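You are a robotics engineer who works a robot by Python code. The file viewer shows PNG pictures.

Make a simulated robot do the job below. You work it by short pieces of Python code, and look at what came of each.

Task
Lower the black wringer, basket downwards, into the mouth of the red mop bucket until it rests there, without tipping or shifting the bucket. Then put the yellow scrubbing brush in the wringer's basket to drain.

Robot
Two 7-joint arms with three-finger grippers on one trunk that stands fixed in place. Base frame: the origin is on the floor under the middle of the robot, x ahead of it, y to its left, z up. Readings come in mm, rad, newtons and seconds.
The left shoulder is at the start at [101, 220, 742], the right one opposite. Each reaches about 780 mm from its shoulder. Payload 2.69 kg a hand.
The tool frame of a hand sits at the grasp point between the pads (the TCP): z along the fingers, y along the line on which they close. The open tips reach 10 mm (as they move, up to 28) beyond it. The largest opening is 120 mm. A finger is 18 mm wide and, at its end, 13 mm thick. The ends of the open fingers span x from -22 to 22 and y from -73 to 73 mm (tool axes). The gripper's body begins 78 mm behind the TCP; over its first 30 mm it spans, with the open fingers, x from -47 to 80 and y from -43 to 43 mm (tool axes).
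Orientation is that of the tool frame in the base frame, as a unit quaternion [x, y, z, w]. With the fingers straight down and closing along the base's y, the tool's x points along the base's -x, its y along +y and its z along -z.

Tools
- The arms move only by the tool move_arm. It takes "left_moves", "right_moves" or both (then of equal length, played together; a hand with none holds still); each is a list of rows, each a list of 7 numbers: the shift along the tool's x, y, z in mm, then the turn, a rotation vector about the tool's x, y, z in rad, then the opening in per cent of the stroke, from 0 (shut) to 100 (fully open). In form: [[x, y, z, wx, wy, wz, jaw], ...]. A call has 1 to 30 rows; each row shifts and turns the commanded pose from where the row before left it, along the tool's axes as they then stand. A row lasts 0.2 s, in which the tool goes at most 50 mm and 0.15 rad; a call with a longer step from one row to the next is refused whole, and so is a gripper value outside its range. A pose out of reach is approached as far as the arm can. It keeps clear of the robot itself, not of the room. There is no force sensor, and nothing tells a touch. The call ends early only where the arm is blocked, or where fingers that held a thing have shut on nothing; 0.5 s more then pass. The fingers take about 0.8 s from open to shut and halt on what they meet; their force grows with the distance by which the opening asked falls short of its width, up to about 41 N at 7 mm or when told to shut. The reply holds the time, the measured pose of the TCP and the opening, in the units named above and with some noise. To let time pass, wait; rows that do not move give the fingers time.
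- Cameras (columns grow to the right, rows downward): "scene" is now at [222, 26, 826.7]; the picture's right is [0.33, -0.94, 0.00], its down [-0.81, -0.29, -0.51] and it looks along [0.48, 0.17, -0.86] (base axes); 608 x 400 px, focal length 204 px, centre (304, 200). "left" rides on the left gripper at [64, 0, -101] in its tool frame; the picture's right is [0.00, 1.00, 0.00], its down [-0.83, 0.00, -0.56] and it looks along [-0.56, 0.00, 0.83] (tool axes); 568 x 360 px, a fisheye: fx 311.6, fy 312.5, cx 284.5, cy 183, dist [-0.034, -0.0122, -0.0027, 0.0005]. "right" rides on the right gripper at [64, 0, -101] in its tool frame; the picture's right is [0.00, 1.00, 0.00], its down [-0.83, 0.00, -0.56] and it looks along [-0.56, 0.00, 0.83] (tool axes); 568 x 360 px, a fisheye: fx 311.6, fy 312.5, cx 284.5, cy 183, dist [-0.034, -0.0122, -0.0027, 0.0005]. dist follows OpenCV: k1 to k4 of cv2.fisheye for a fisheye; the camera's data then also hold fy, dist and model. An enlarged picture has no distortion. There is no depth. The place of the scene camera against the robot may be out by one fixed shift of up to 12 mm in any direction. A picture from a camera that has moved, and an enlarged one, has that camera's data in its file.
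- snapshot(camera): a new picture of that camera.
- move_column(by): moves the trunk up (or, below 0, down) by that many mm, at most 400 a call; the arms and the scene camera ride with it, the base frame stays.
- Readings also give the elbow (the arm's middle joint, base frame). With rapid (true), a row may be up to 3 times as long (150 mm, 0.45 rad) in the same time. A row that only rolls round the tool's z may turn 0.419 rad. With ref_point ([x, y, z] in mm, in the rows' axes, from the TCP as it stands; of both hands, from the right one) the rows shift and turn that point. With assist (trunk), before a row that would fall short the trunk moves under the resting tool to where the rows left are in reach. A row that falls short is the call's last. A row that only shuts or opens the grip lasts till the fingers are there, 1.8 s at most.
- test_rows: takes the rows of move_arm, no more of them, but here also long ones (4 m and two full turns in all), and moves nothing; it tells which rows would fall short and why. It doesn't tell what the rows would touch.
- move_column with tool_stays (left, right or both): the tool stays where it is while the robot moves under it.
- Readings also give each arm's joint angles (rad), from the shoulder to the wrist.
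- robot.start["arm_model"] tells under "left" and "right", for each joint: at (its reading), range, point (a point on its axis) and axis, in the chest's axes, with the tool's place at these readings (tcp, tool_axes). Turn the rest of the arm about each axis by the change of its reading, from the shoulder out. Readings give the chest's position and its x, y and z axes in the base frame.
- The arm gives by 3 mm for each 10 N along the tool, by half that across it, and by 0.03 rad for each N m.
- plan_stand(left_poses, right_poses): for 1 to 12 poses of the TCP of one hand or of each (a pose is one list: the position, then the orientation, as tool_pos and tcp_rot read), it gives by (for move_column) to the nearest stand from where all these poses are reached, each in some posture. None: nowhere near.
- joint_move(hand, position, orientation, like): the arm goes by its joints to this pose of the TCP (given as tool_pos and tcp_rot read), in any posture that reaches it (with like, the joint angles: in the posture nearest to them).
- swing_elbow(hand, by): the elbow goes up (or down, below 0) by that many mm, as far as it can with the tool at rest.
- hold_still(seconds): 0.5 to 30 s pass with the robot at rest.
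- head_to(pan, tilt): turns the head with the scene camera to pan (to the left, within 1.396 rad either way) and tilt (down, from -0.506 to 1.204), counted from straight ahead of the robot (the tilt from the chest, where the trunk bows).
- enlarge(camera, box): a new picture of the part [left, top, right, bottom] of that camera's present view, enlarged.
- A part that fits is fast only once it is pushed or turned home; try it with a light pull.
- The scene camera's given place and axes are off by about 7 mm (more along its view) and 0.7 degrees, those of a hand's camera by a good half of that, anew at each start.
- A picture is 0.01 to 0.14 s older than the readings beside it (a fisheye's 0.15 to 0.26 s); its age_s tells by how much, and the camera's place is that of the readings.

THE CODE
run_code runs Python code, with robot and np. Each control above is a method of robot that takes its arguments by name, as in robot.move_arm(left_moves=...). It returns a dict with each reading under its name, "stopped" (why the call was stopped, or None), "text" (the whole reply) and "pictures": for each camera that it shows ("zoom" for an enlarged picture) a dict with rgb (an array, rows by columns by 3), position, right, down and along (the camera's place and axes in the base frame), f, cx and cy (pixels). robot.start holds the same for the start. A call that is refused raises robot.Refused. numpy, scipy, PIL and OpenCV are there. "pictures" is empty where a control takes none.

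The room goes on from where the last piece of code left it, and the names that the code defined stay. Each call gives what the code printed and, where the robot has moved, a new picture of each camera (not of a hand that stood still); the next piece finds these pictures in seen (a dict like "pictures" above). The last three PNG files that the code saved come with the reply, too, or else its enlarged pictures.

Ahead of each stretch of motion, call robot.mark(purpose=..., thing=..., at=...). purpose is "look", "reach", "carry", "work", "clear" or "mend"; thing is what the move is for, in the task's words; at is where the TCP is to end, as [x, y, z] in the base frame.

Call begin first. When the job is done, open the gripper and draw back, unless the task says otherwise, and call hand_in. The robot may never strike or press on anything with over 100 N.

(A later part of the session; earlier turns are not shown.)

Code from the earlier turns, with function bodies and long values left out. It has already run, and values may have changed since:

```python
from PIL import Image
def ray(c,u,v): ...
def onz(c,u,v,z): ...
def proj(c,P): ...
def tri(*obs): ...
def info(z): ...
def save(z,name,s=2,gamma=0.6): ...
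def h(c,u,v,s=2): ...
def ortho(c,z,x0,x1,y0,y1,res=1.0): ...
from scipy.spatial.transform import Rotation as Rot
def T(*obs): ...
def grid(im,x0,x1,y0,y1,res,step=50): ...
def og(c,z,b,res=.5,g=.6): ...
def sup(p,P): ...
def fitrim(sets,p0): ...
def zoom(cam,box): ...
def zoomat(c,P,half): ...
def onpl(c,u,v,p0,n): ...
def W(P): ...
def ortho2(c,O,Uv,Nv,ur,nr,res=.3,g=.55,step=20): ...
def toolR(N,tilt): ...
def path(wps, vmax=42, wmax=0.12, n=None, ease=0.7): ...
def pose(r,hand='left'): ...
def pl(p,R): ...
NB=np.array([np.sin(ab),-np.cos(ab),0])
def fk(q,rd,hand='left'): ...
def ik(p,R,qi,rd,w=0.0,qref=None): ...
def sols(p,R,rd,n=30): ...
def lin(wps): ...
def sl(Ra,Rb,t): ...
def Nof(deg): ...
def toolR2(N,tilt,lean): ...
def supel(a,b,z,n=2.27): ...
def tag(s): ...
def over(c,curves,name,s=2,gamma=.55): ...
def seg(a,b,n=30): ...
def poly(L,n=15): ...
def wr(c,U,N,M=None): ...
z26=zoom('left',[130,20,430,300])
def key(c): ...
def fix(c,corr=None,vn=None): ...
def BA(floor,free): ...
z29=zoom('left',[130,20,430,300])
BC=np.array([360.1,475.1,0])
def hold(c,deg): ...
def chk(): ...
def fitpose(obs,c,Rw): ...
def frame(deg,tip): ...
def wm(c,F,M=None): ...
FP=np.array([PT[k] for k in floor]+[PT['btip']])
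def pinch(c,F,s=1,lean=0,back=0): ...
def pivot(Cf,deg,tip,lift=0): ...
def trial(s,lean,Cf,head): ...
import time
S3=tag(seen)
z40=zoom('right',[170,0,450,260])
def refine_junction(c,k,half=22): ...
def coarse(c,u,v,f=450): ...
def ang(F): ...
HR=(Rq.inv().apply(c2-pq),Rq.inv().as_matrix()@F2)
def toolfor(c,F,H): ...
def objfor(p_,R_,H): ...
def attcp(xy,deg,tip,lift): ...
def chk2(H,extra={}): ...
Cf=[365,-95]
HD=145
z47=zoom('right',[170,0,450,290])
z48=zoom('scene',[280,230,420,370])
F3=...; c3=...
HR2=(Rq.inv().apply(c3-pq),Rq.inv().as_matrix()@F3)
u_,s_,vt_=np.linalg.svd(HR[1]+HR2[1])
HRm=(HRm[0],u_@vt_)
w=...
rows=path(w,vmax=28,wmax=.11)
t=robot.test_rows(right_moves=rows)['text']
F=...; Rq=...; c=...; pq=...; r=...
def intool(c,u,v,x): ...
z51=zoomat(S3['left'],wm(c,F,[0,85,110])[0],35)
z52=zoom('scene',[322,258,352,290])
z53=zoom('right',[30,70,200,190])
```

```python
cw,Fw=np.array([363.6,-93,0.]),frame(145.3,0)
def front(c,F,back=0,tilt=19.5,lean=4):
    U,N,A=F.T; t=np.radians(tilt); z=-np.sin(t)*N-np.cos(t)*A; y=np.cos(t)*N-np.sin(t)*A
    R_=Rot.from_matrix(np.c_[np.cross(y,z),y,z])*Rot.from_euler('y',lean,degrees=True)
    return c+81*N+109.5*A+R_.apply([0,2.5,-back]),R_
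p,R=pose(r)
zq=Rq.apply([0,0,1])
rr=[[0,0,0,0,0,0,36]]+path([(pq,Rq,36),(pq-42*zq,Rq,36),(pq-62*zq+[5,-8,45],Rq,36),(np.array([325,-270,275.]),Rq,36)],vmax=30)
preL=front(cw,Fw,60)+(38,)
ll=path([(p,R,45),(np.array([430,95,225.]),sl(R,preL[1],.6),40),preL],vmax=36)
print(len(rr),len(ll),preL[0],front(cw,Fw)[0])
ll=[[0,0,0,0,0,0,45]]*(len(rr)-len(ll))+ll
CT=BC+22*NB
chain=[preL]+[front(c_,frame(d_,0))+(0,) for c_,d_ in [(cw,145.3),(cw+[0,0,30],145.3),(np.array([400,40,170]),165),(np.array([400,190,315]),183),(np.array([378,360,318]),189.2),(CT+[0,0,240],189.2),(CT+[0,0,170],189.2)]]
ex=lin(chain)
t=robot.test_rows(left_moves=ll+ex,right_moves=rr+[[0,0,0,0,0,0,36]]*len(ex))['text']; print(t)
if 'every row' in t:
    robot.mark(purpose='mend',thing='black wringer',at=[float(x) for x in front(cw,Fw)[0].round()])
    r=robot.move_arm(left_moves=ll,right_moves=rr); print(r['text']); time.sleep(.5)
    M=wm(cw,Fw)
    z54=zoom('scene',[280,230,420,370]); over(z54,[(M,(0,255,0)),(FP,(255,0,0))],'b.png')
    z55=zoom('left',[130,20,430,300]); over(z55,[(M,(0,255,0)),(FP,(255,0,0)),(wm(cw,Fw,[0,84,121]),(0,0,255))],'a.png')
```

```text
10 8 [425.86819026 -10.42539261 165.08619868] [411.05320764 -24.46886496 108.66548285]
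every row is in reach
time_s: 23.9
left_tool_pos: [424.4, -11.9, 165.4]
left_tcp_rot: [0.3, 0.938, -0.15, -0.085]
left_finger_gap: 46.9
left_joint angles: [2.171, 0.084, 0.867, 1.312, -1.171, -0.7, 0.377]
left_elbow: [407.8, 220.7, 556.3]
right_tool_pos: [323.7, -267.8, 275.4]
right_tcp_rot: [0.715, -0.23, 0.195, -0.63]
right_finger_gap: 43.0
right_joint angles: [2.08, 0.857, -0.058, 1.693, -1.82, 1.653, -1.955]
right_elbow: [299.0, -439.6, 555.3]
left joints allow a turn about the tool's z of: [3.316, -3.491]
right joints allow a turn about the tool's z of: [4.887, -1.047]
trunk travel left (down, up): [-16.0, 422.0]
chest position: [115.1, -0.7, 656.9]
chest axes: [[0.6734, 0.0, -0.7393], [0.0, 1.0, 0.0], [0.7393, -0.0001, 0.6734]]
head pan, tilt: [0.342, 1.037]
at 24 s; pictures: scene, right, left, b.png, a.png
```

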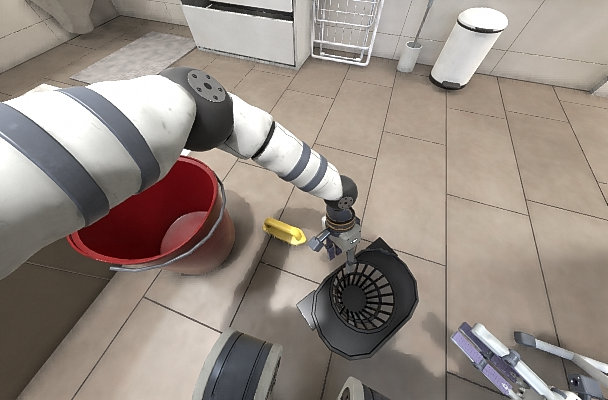

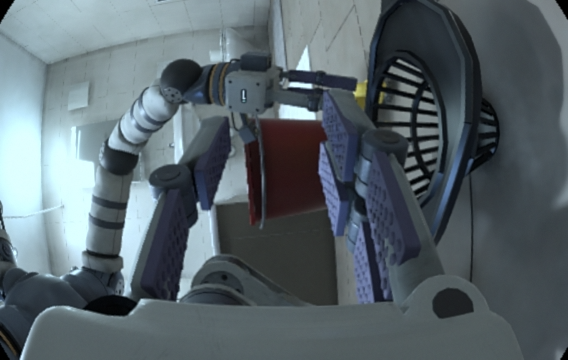

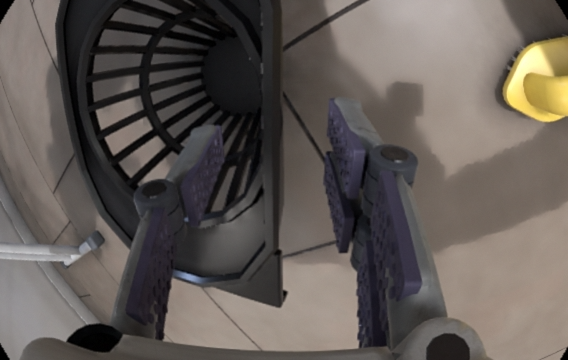

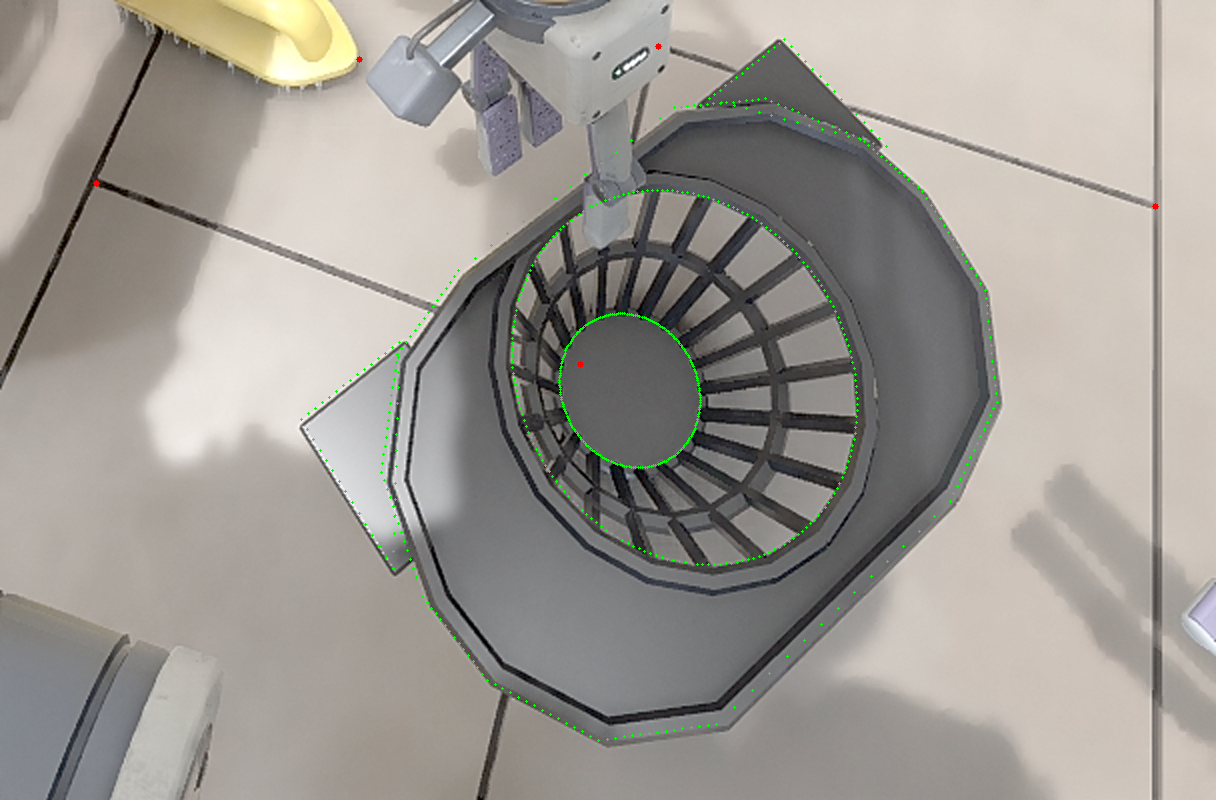

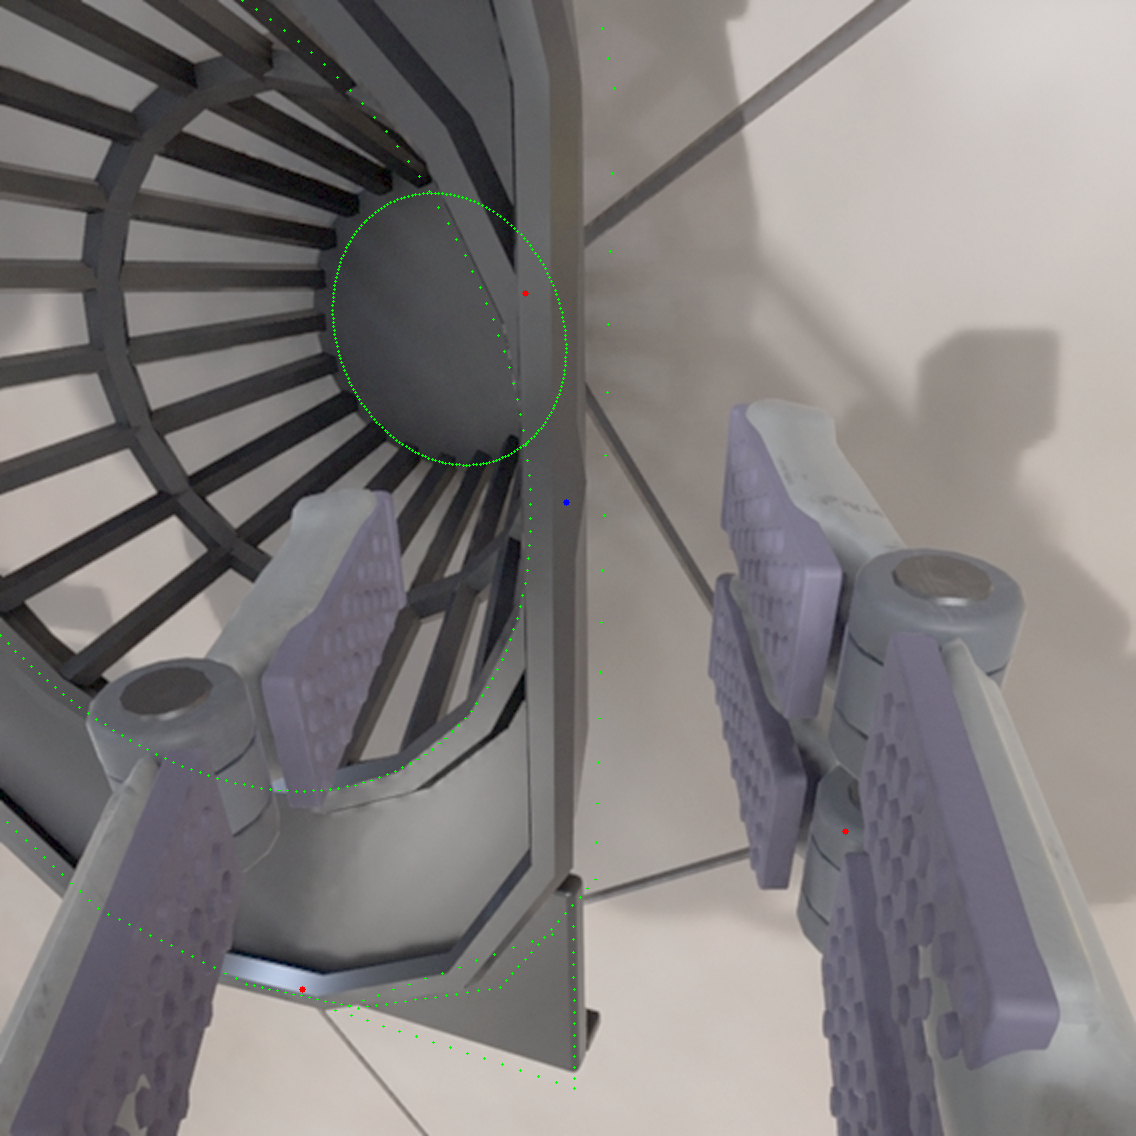

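```python
p,R=pose(r)
ws=[R.inv().apply(onpl(*h(z55,u,v),p+R.apply([0,0,zz_]),R.apply([0,0,1]))-p) for u,v,zz_ in [(524,500,50),(587,500,60)]]; print(ws, intool(z55,730,410,22),intool(z55,390,495,9))
dy=(ws[0][1]+ws[1][1])/2+3.0
Pg2=p+R.apply([0,dy,60]); print(dy,Pg2,front(cw,Fw)[0])
rows=path([(p,R,38),(Pg2,R,28)],vmax=22)
robot.mark(purpose='reach',thing='black wringer',at=[float(x) for x in Pg2.round()])
r=robot.move_arm(left_moves=rows+[[0,0,0,0,0,0,0]]); print(r['text']); time.sleep(.5)
Rg2=R
z56=zoom('scene',[280,230,420,370]); over(z56,[(M,(0,255,0)),(FP,(255,0,0))],'b.png')
z57=zoom('left',[130,20,430,300]); over(z57,[(M,(0,255,0)),(FP,(255,0,0))],'a.png');
```

```text
[array([-0.31329746, -8.64404971, 50.        ]), array([-4.69400204,  1.78900784, 60.        ])] [22.  19.9 29.2] [  9.  -27.5  29.4]
-0.42752093715034656 [409.19614014 -26.06124796 109.11070727] [411.05320764 -24.46886496 108.66548285]
time_s: 25.9
left_tool_pos: [412.1, -25.5, 109.9]
left_tcp_rot: [0.302, 0.937, -0.156, -0.082]
left_finger_gap: 10.5
left_joint angles: [2.004, 0.0, 0.848, 1.107, -1.161, -0.658, 0.286]
left_elbow: [389.4, 199.2, 513.0]
right_tool_pos: [323.7, -267.7, 275.4]
right_tcp_rot: [0.715, -0.23, 0.196, -0.631]
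right_finger_gap: 43.0
right_joint angles: [2.079, 0.857, -0.054, 1.691, -1.82, 1.655, -1.955]
right_elbow: [299.0, -439.6, 555.3]
left joints allow a turn about the tool's z of: [3.316, -3.316]
trunk travel left (down, up): [-16.0, 422.0]
chest position: [115.1, -0.7, 656.9]
chest axes: [[0.6734, 0.0, -0.7393], [0.0, 1.0, 0.0], [0.7393, 0.0, 0.6734]]
head pan, tilt: [0.342, 1.037]
at 26 s; pictures: scene, left, b.png, a.png
```

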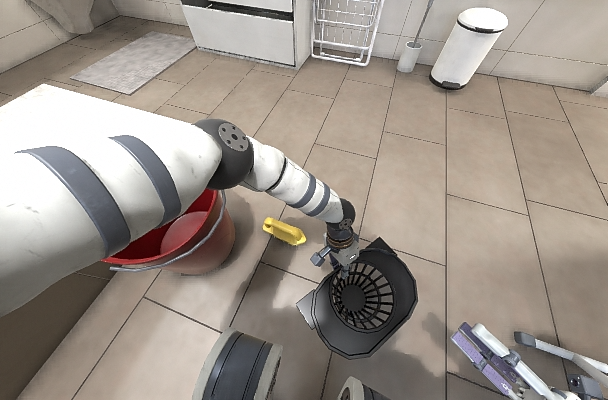

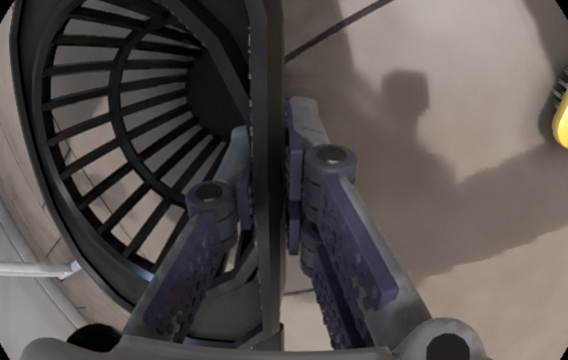

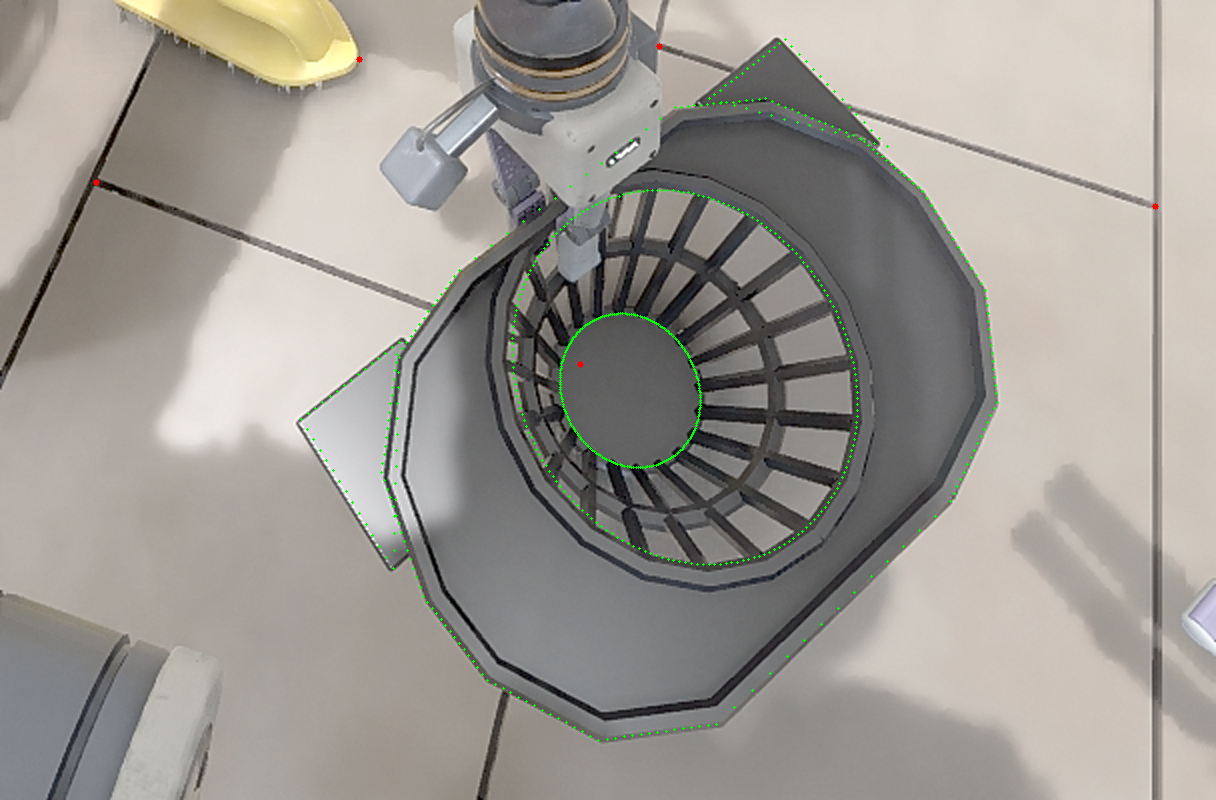

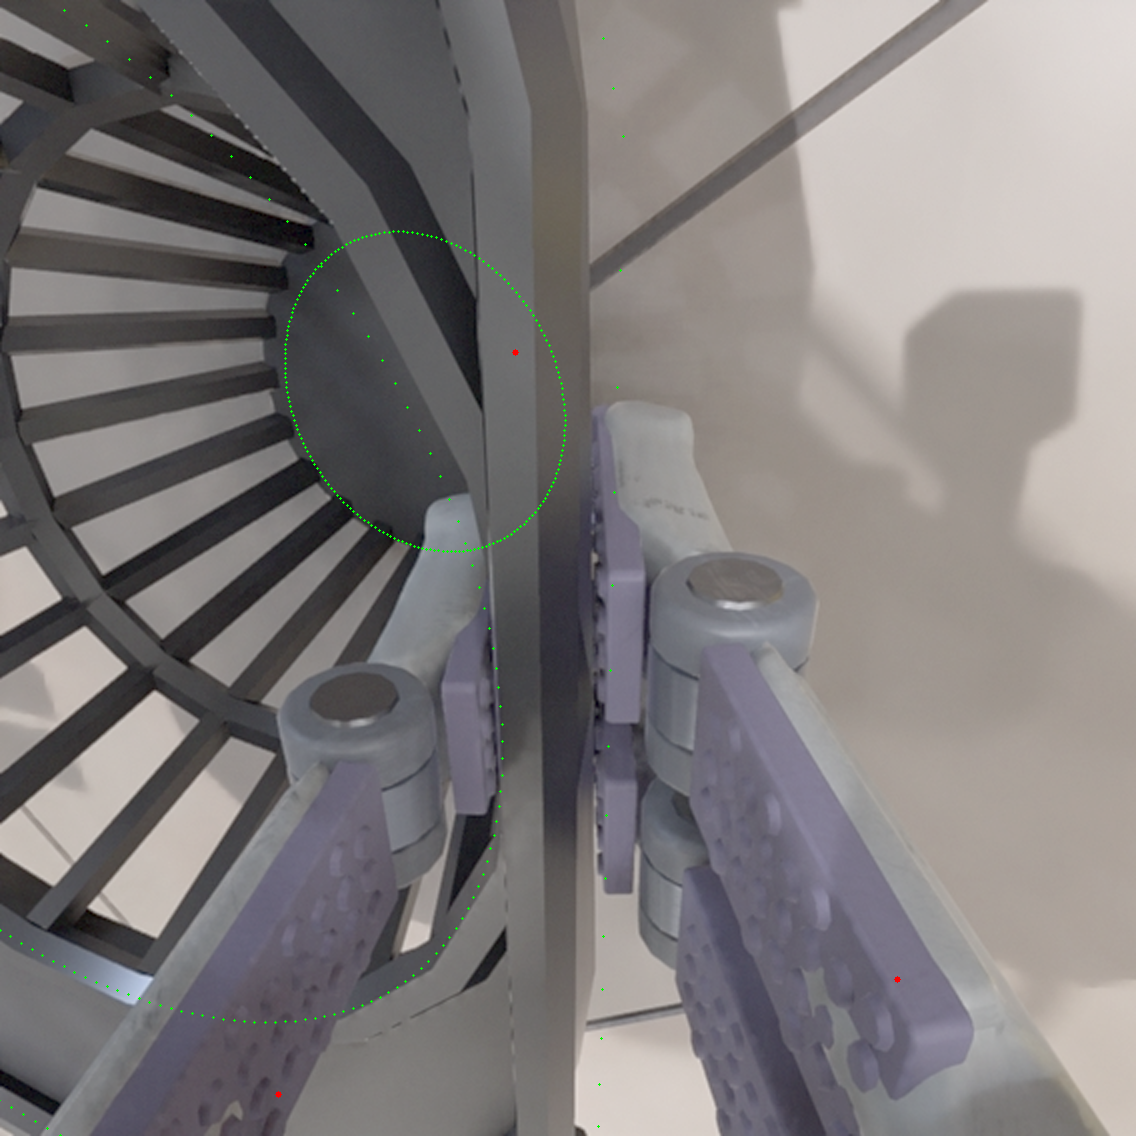

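```python
p,R=pose(r)
HL=(R.inv().apply(cw+[1,1.5,0]-p),R.inv().as_matrix()@Fw)
robot.mark(purpose='carry',thing='black wringer',at=[float(x) for x in toolfor(CT+[0,0,175],frame(189.2,0),HL)[0].round()])
r=robot.move_arm(left_moves=path([(p,R,0),(p+[2,4,22],R,0)],vmax=8)); print(r['text']); time.sleep(.6)
p,R=pose(r); c,F=objfor(p,R,HL); M=wm(c,F); print(c,ang(F))
z58=zoom('scene',[280,230,420,370]); over(z58,[(M,(0,255,0)),(FP,(255,0,0))],'b.png')
z59=zoom('left',[130,20,430,300]); over(z59,[(M,(0,255,0)),(FP,(255,0,0))],'a.png')
z60=zoom('right',[330,0,520,240]); over(z60,[(M,(0,255,0)),(FP,(255,0,0))],'c.png');
```

```text
time_s: 26.9
left_tool_pos: [412.1, -20.6, 132.9]
left_tcp_rot: [0.301, 0.938, -0.15, -0.081]
left_finger_gap: 10.5
left_joint angles: [2.077, 0.033, 0.852, 1.22, -1.204, -0.663, 0.372]
left_elbow: [401.1, 211.6, 529.0]
right_tool_pos: [323.8, -267.8, 275.4]
right_tcp_rot: [0.715, -0.23, 0.196, -0.631]
right_finger_gap: 43.0
right_joint angles: [2.079, 0.857, -0.056, 1.691, -1.82, 1.655, -1.955]
right_elbow: [299.0, -439.6, 555.3]
left joints allow a turn about the tool's z of: [3.316, -3.316]
trunk travel left (down, up): [-16.0, 422.0]
chest position: [115.2, -0.7, 656.7]
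chest axes: [[0.6733, 0.0, -0.7394], [0.0, 1.0, 0.0], [0.7394, 0.0, 0.6733]]
head pan, tilt: [0.342, 1.037]
[365.30885665 -85.4578801   22.02031614] (np.float64(145.4), np.float64(-0.7), np.float64(0.1))
at 27 s; pictures: scene, left, b.png, a.png, c.png
```

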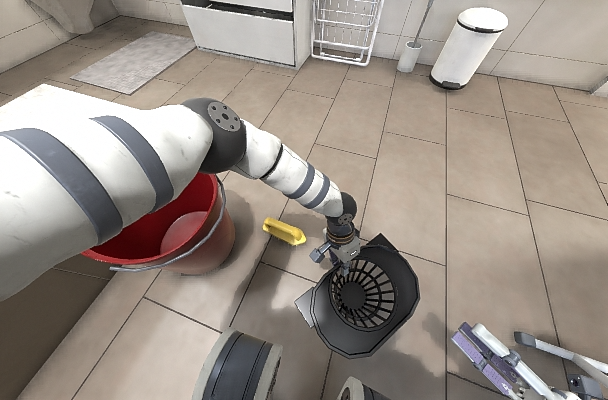

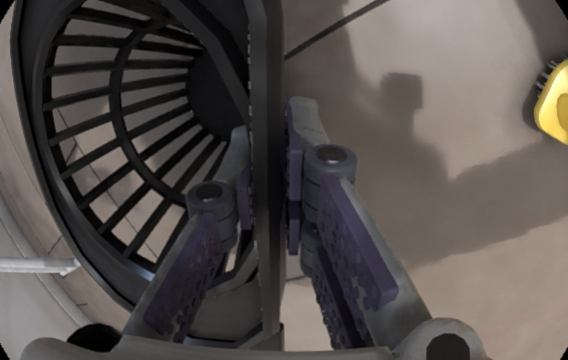

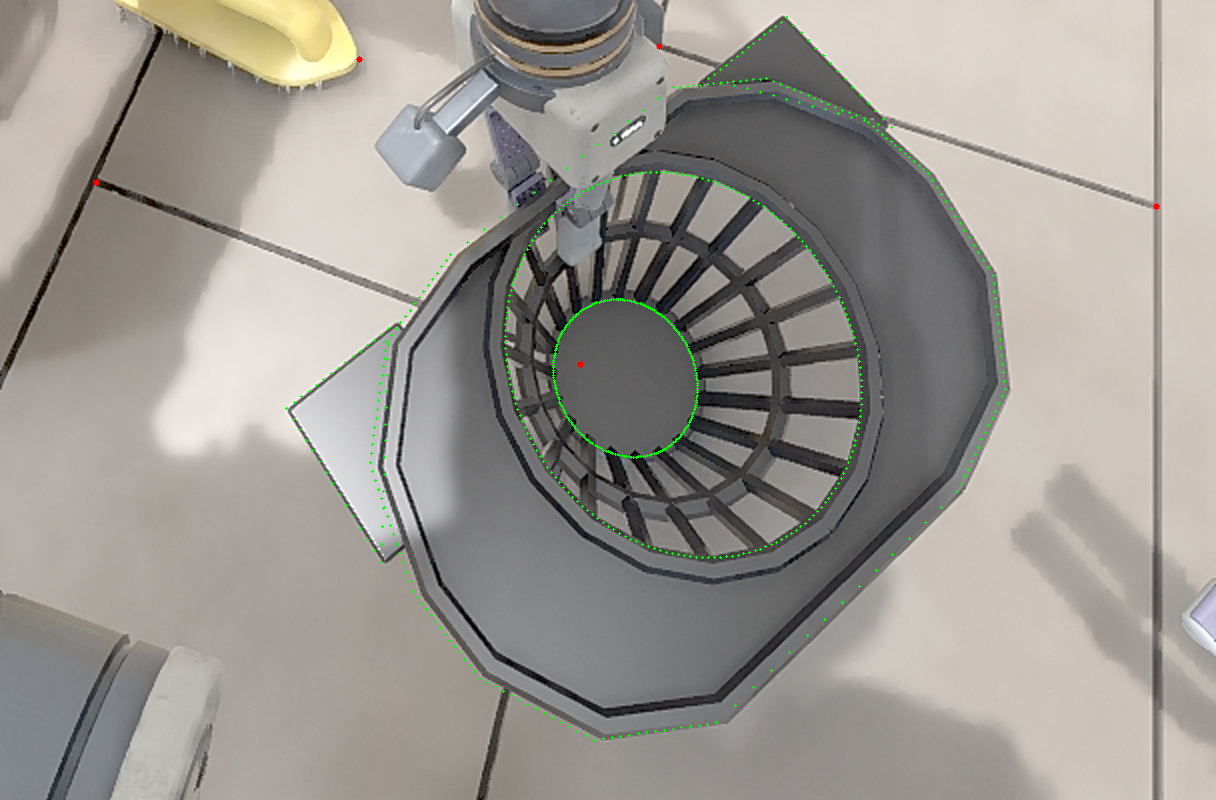

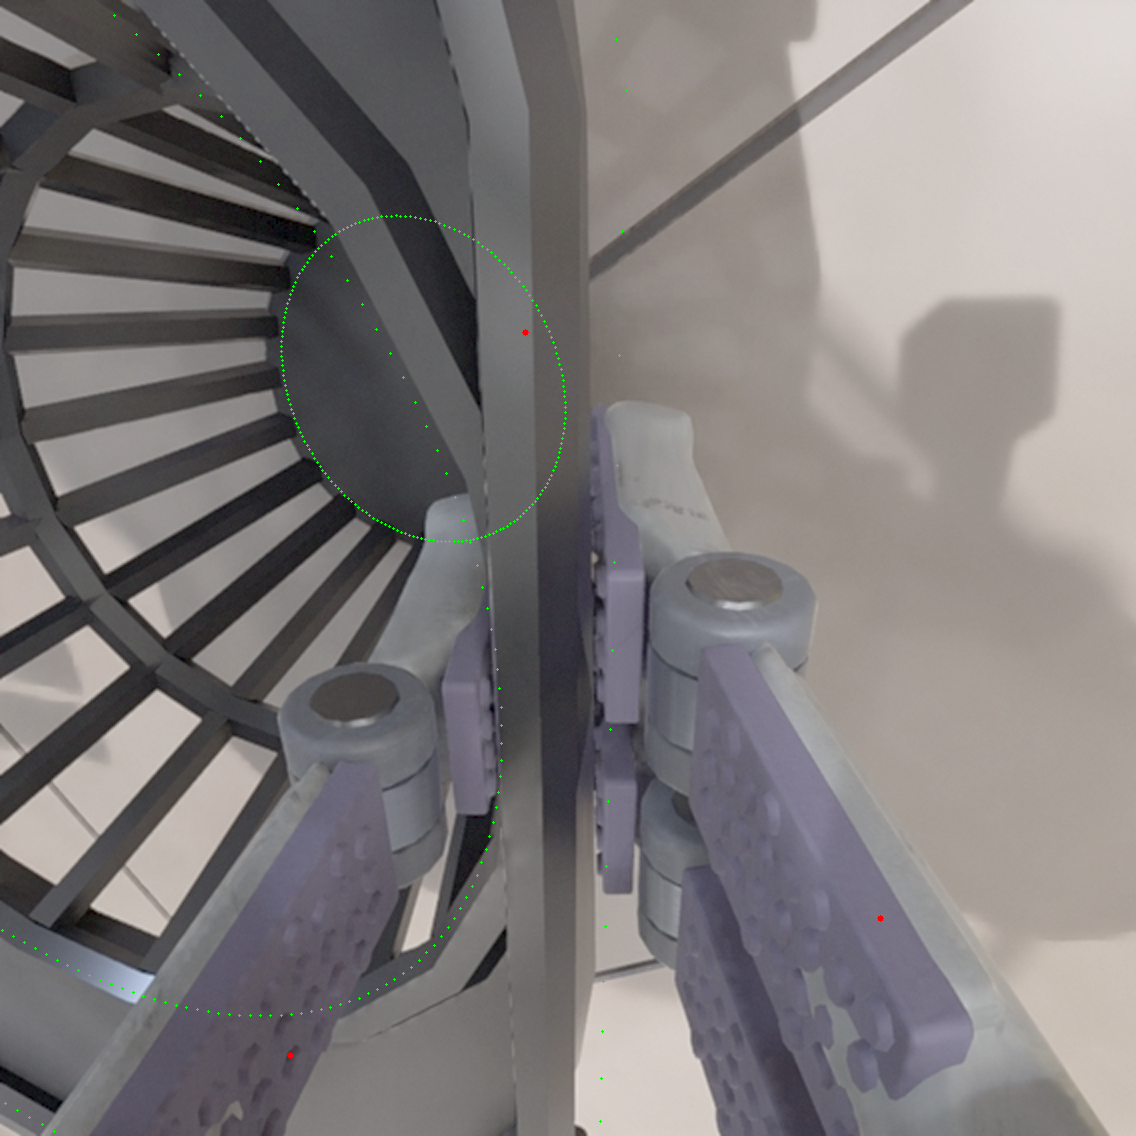

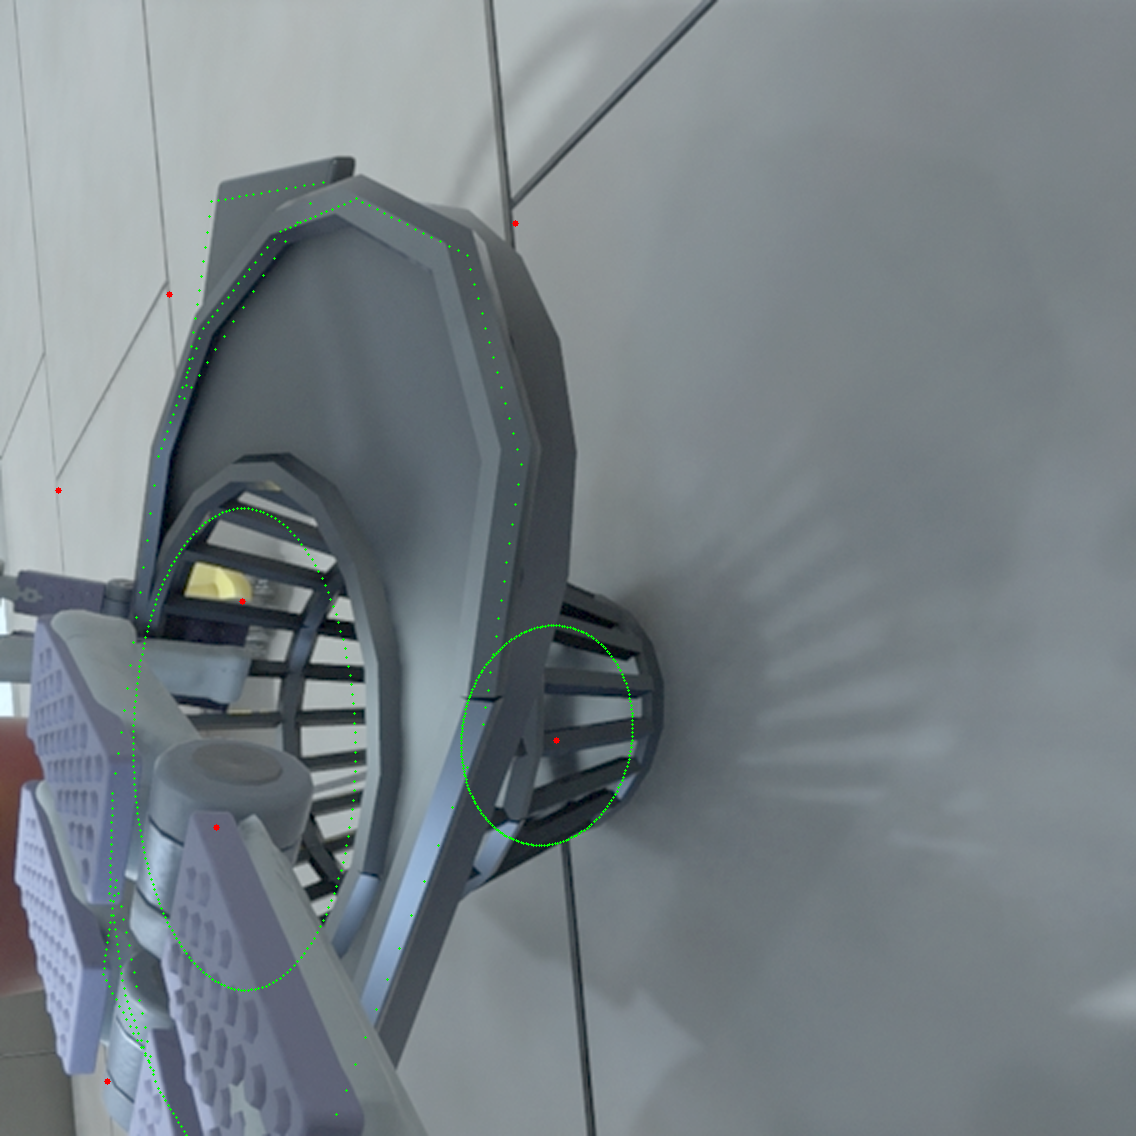

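```python
c4,F4=fitpose([('t1',h(z58,288,409)),('t2',h(z58,386,563)),('t3',h(z58,784,16)),('v2',h(z58,605,739)),('v1',h(z58,729,723)),((-138.7,-60,121),h(z58,999,276)),((0,0,3),h(z58,625,377))],c,F); print(c4,ang(F4))
HL=(R.inv().apply(c+[0,0,-1.5]-p),R.inv().as_matrix()@frame(145.4,-1.2))
w=[(p,R,0)]+[toolfor(c_,frame(d_,0),HL) for c_,d_ in [([375,-60,75],149),([398,45,190],165),([400,190,312],183),([378,350,322],189.2),(CT+[3,-20,275],189.2),(CT+[0,0,212],189.2)]]
rows=path(w,vmax=34); print(len(rows)); chk2(HL)
t=robot.test_rows(left_moves=rows)['text']; print(t)
```

```text
res [ 0.3  0.  -0.2 -0.4  1.2  0.4 -0.2  0.7  0.1  0.2 -1.5 -1.5  0.3 -0. ]
[364.21449752 -85.45593435  25.12525681] (np.float64(145.6), np.float64(-0.8), np.float64(1.4))
23
[412. -21. 133.] (np.float64(145.4), np.float64(-1.2), np.float64(0.0)) {'brush': 163, 'knee': 151, 'rim': 259} z 20.0
[414. -14. 147.] (np.float64(146.2), np.float64(-0.8), np.float64(-0.0)) {'brush': 162, 'knee': 137, 'rim': 248} z 34.0
[418.  -0. 171.] (np.float64(147.8), np.float64(-0.2), np.float64(-0.0)) {'brush': 164, 'knee': 116, 'rim': 230} z 60.0
[419.  19. 198.] (np.float64(150.3), np.float64(0.0), np.float64(0.0)) {'brush': 156, 'knee': 94, 'rim': 209} z 88.0
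[420.  42. 224.] (np.float64(153.4), np.float64(0.0), np.float64(0.0)) {'brush': 146, 'knee': 76, 'rim': 191} z 114.0
[420.  67. 249.] (np.float64(157.0), np.float64(0.0), np.float64(0.0)) {'brush': 133, 'knee': 66, 'rim': 174} z 138.0
[421.  92. 272.] (np.float64(160.7), np.float64(0.0), np.float64(0.0)) {'brush': 126, 'knee': 53, 'rim': 161} z 162.0
[421. 118. 295.] (np.float64(164.2), np.float64(0.0), np.float64(0.0)) {'brush': 127, 'knee': 45, 'rim': 152} z 185.0
[420. 144. 320.] (np.float64(167.7), np.float64(-0.0), np.float64(0.0)) {'brush': 138, 'knee': 48, 'rim': 145} z 209.0
[417. 169. 347.] (np.float64(171.3), np.float64(-0.0), np.float64(-0.0)) {'brush': 158, 'knee': 50, 'rim': 138} z 237.0
[413. 194. 374.] (np.float64(174.9), np.float64(-0.0), np.float64(-0.0)) {'brush': 183, 'knee': 50, 'rim': 138} z 264.0
[408. 221. 398.] (np.float64(178.3), np.float64(-0.0), np.float64(-0.0)) {'brush': 206, 'knee': 62, 'rim': 121} z 288.0
[402. 248. 416.] (np.float64(-178.8), np.float64(-0.0), np.float64(-0.0)) {'brush': 224, 'knee': 80, 'rim': 101} z 305.0
[396. 277. 423.] (np.float64(-176.7), np.float64(-0.0), np.float64(0.0)) {'brush': 231, 'knee': 98, 'rim': 75} z 313.0
[390. 310. 427.] (np.float64(-174.8), np.float64(-0.0), np.float64(0.0)) {'brush': 236, 'knee': 107, 'rim': 49} z 316.0
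[383. 344. 429.] (np.float64(-173.1), np.float64(-0.0), np.float64(-0.0)) {'brush': 244, 'knee': 119, 'rim': 34} z 319.0
[376. 380. 431.] (np.float64(-171.7), np.float64(-0.0), np.float64(-0.0)) {'brush': 254, 'knee': 132, 'rim': 36} z 321.0
[369. 414. 433.] (np.float64(-170.9), np.float64(-0.0), np.float64(-0.0)) {'brush': 268, 'knee': 149, 'rim': 37} z 322.0
[364. 447. 431.] (np.float64(-170.8), np.float64(0.0), np.float64(-0.0)) {'brush': 281, 'knee': 168, 'rim': 39} z 320.0
[360. 481. 416.] (np.float64(-170.8), np.float64(0.0), np.float64(-0.0)) {'brush': 288, 'knee': 187, 'rim': 54} z 305.0
[356. 509. 393.] (np.float64(-170.8), np.float64(0.0), np.float64(-0.0)) {'brush': 290, 'knee': 203, 'rim': 74} z 283.0
[354. 524. 368.] (np.float64(-170.8), np.float64(0.0), np.float64(-0.0)) {'brush': 285, 'knee': 211, 'rim': 64} z 257.0
[353. 533. 340.] (np.float64(-170.8), np.float64(0.0), np.float64(-0.0)) {'brush': 276, 'knee': 217, 'rim': 37} z 229.0
[352. 535. 323.] (np.float64(-170.8), np.float64(0.0), np.float64(-0.0)) {'brush': 269, 'knee': 219, 'rim': 20} z 212.0
every row is in reach
at 27 s; pictures: scene
```

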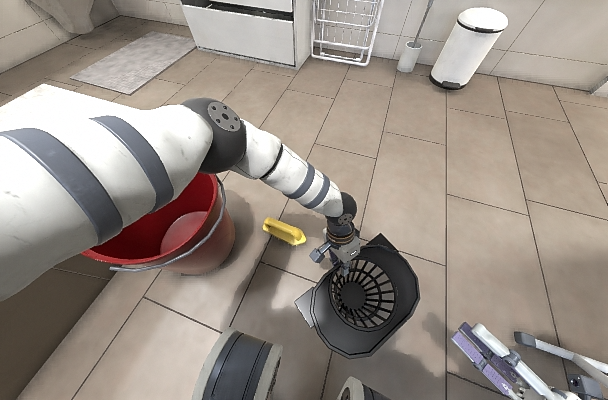

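```python
robot.mark(purpose='carry',thing='black wringer',at=[float(x) for x in toolfor(CT+[0,0,175],frame(189.2,0),HL)[0].round()])
r=robot.move_arm(left_moves=rows); print(r['text']); time.sleep(.6); print(w[-1][0],w[-1][1].as_quat())
p,R=pose(r); c,F=objfor(p,R,HL); M=wm(c,F); print(c,ang(F))
RO=supel(150.3,168,284.3)
z61=zoom('scene',[55,130,245,290]); over(z61,[(M,(0,255,0)),(FP,(255,0,0)),(RO,(0,255,255))],'b.png')
z62=zoom('right',[200,100,320,240]); over(z62,[(M,(0,255,0)),(FP,(255,0,0)),(RO,(0,255,255))],'c.png');
```

```text
time_s: 32.0
left_tool_pos: [351.8, 534.0, 320.9]
left_tcp_rot: [-0.072, 0.981, -0.177, -0.022]
left_finger_gap: 10.5
left_joint angles: [2.52, 1.674, 1.061, 1.395, -1.162, -1.321, -0.253]
left_elbow: [122.9, 512.4, 627.2]
right_tool_pos: [323.8, -267.7, 275.4]
right_tcp_rot: [0.715, -0.23, 0.196, -0.631]
right_finger_gap: 43.0
right_joint angles: [2.079, 0.859, -0.052, 1.691, -1.822, 1.653, -1.955]
right_elbow: [300.6, -441.9, 554.7]
left joints allow a turn about the tool's z of: [2.618, -3.142]
trunk travel left (down, up): [-16.0, 422.0]
chest position: [115.2, -0.6, 656.9]
chest axes: [[0.6733, 0.0, -0.7394], [0.0, 1.0, -0.0001], [0.7394, 0.0001, 0.6733]]
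head pan, tilt: [0.342, 1.037]
[352.12495632 534.88692836 322.68054537] [-0.07011514  0.98104939 -0.17969773 -0.01829459]
[362.55319516 453.05674522 209.73477454] (np.float64(-170.7), np.float64(-0.3), np.float64(0.4))
at 32 s; pictures: scene, left, b.png, c.png
```

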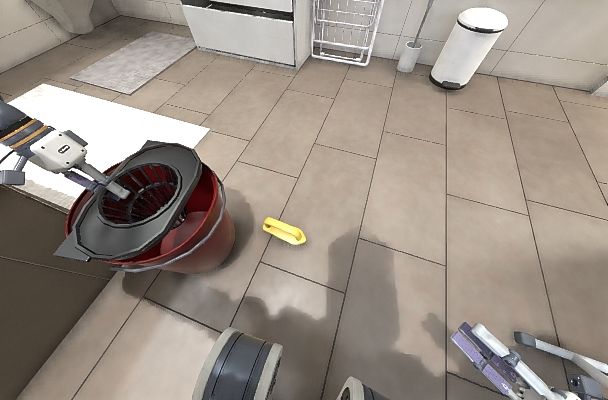

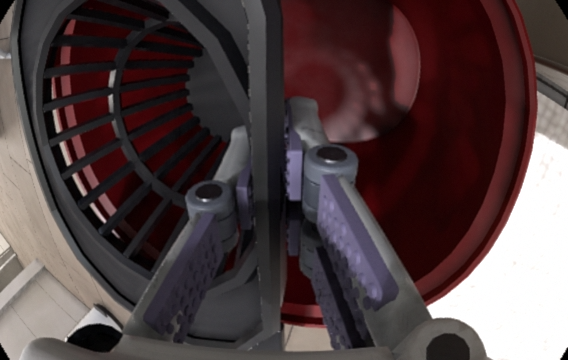

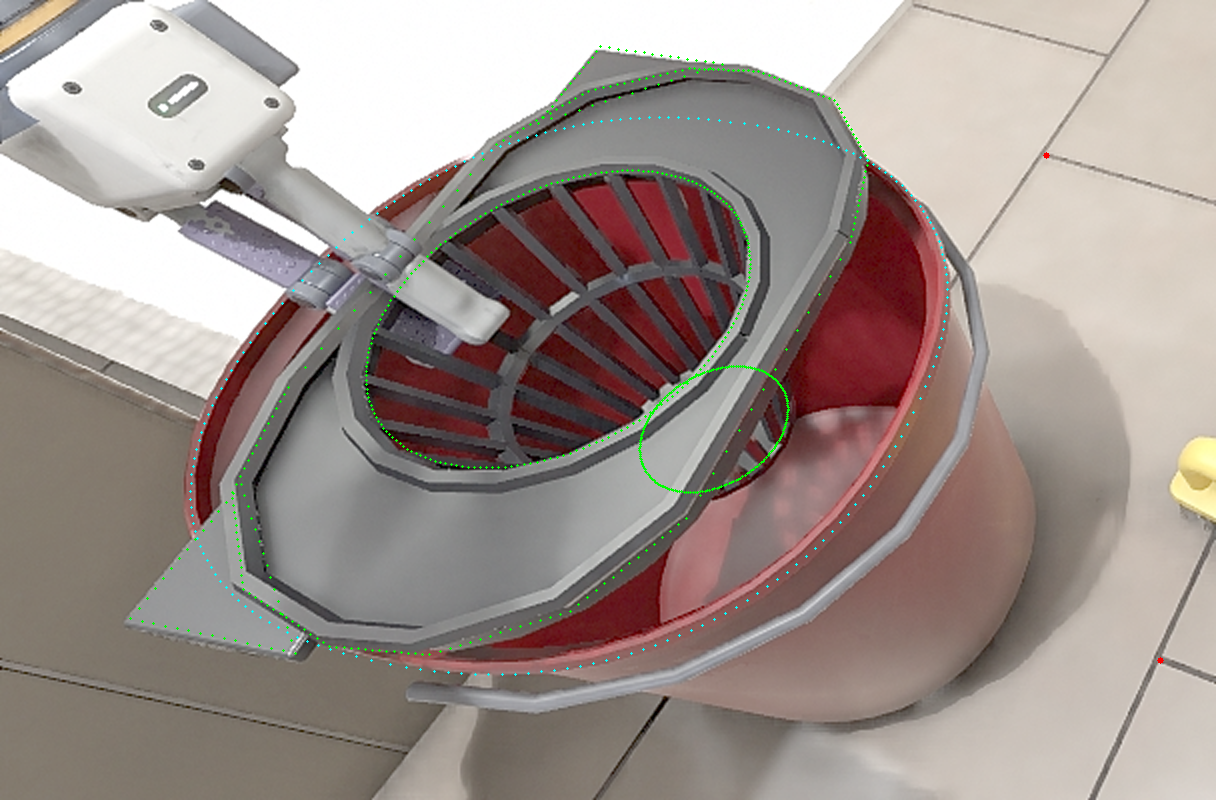

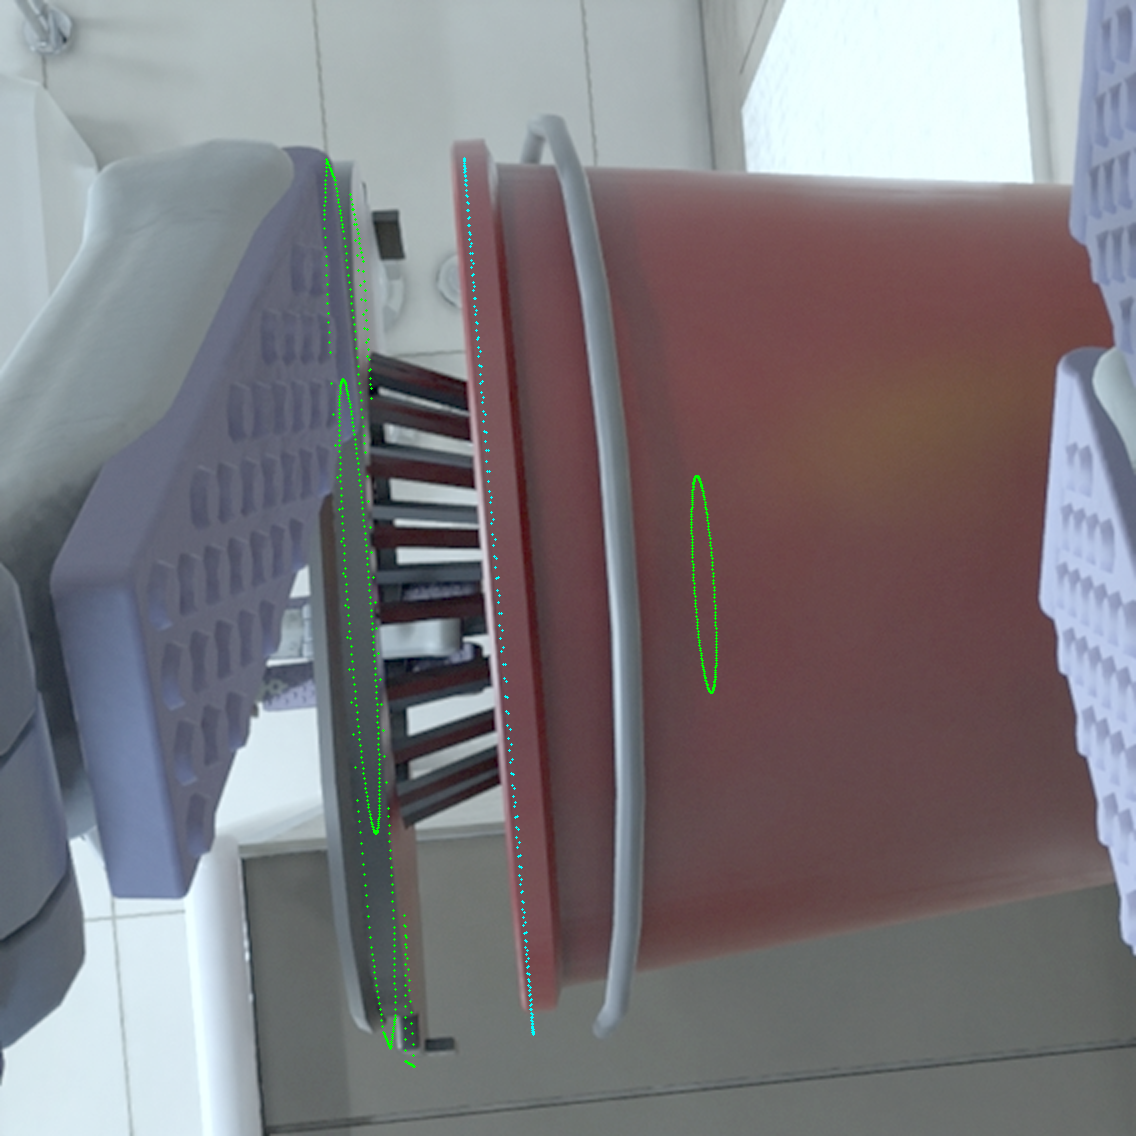

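```python
S5=tag(seen); r5=r
S5['right']=tag(robot.snapshot(camera='right')['pictures'])['right']
LN=wm(c,F,[155,48,90])[0]; LF=wm(c,F,[-155,48,90])[0]
print(proj(fix(S5['left']),[LN,LF]))
z63=zoomat(S5['right'],LN+[12,0,0],16); z64=zoomat(S5['right'],LF+[18,0,0],16)
Image.fromarray(np.hstack([over(z,[],None,s=1,gamma=.7) for z in (z63,z64)])).save('a.png')
z65=zoom('left',[100,0,500,2]); over(z65,[(M,(0,255,0)),(FP,(255,0,0)),(RO,(0,255,255))],'b.png')
z66=zoom('left',[260,130,540,355]); over(z66,[(M,(0,255,0)),(FP,(255,0,0)),(RO,(0,255,255))],'c.png');
```

```text
[[ 227.19577131 -151.63470714]
 [ 251.70009901  329.77301825]]
at 32 s; pictures: a.png, b.png, c.png
```

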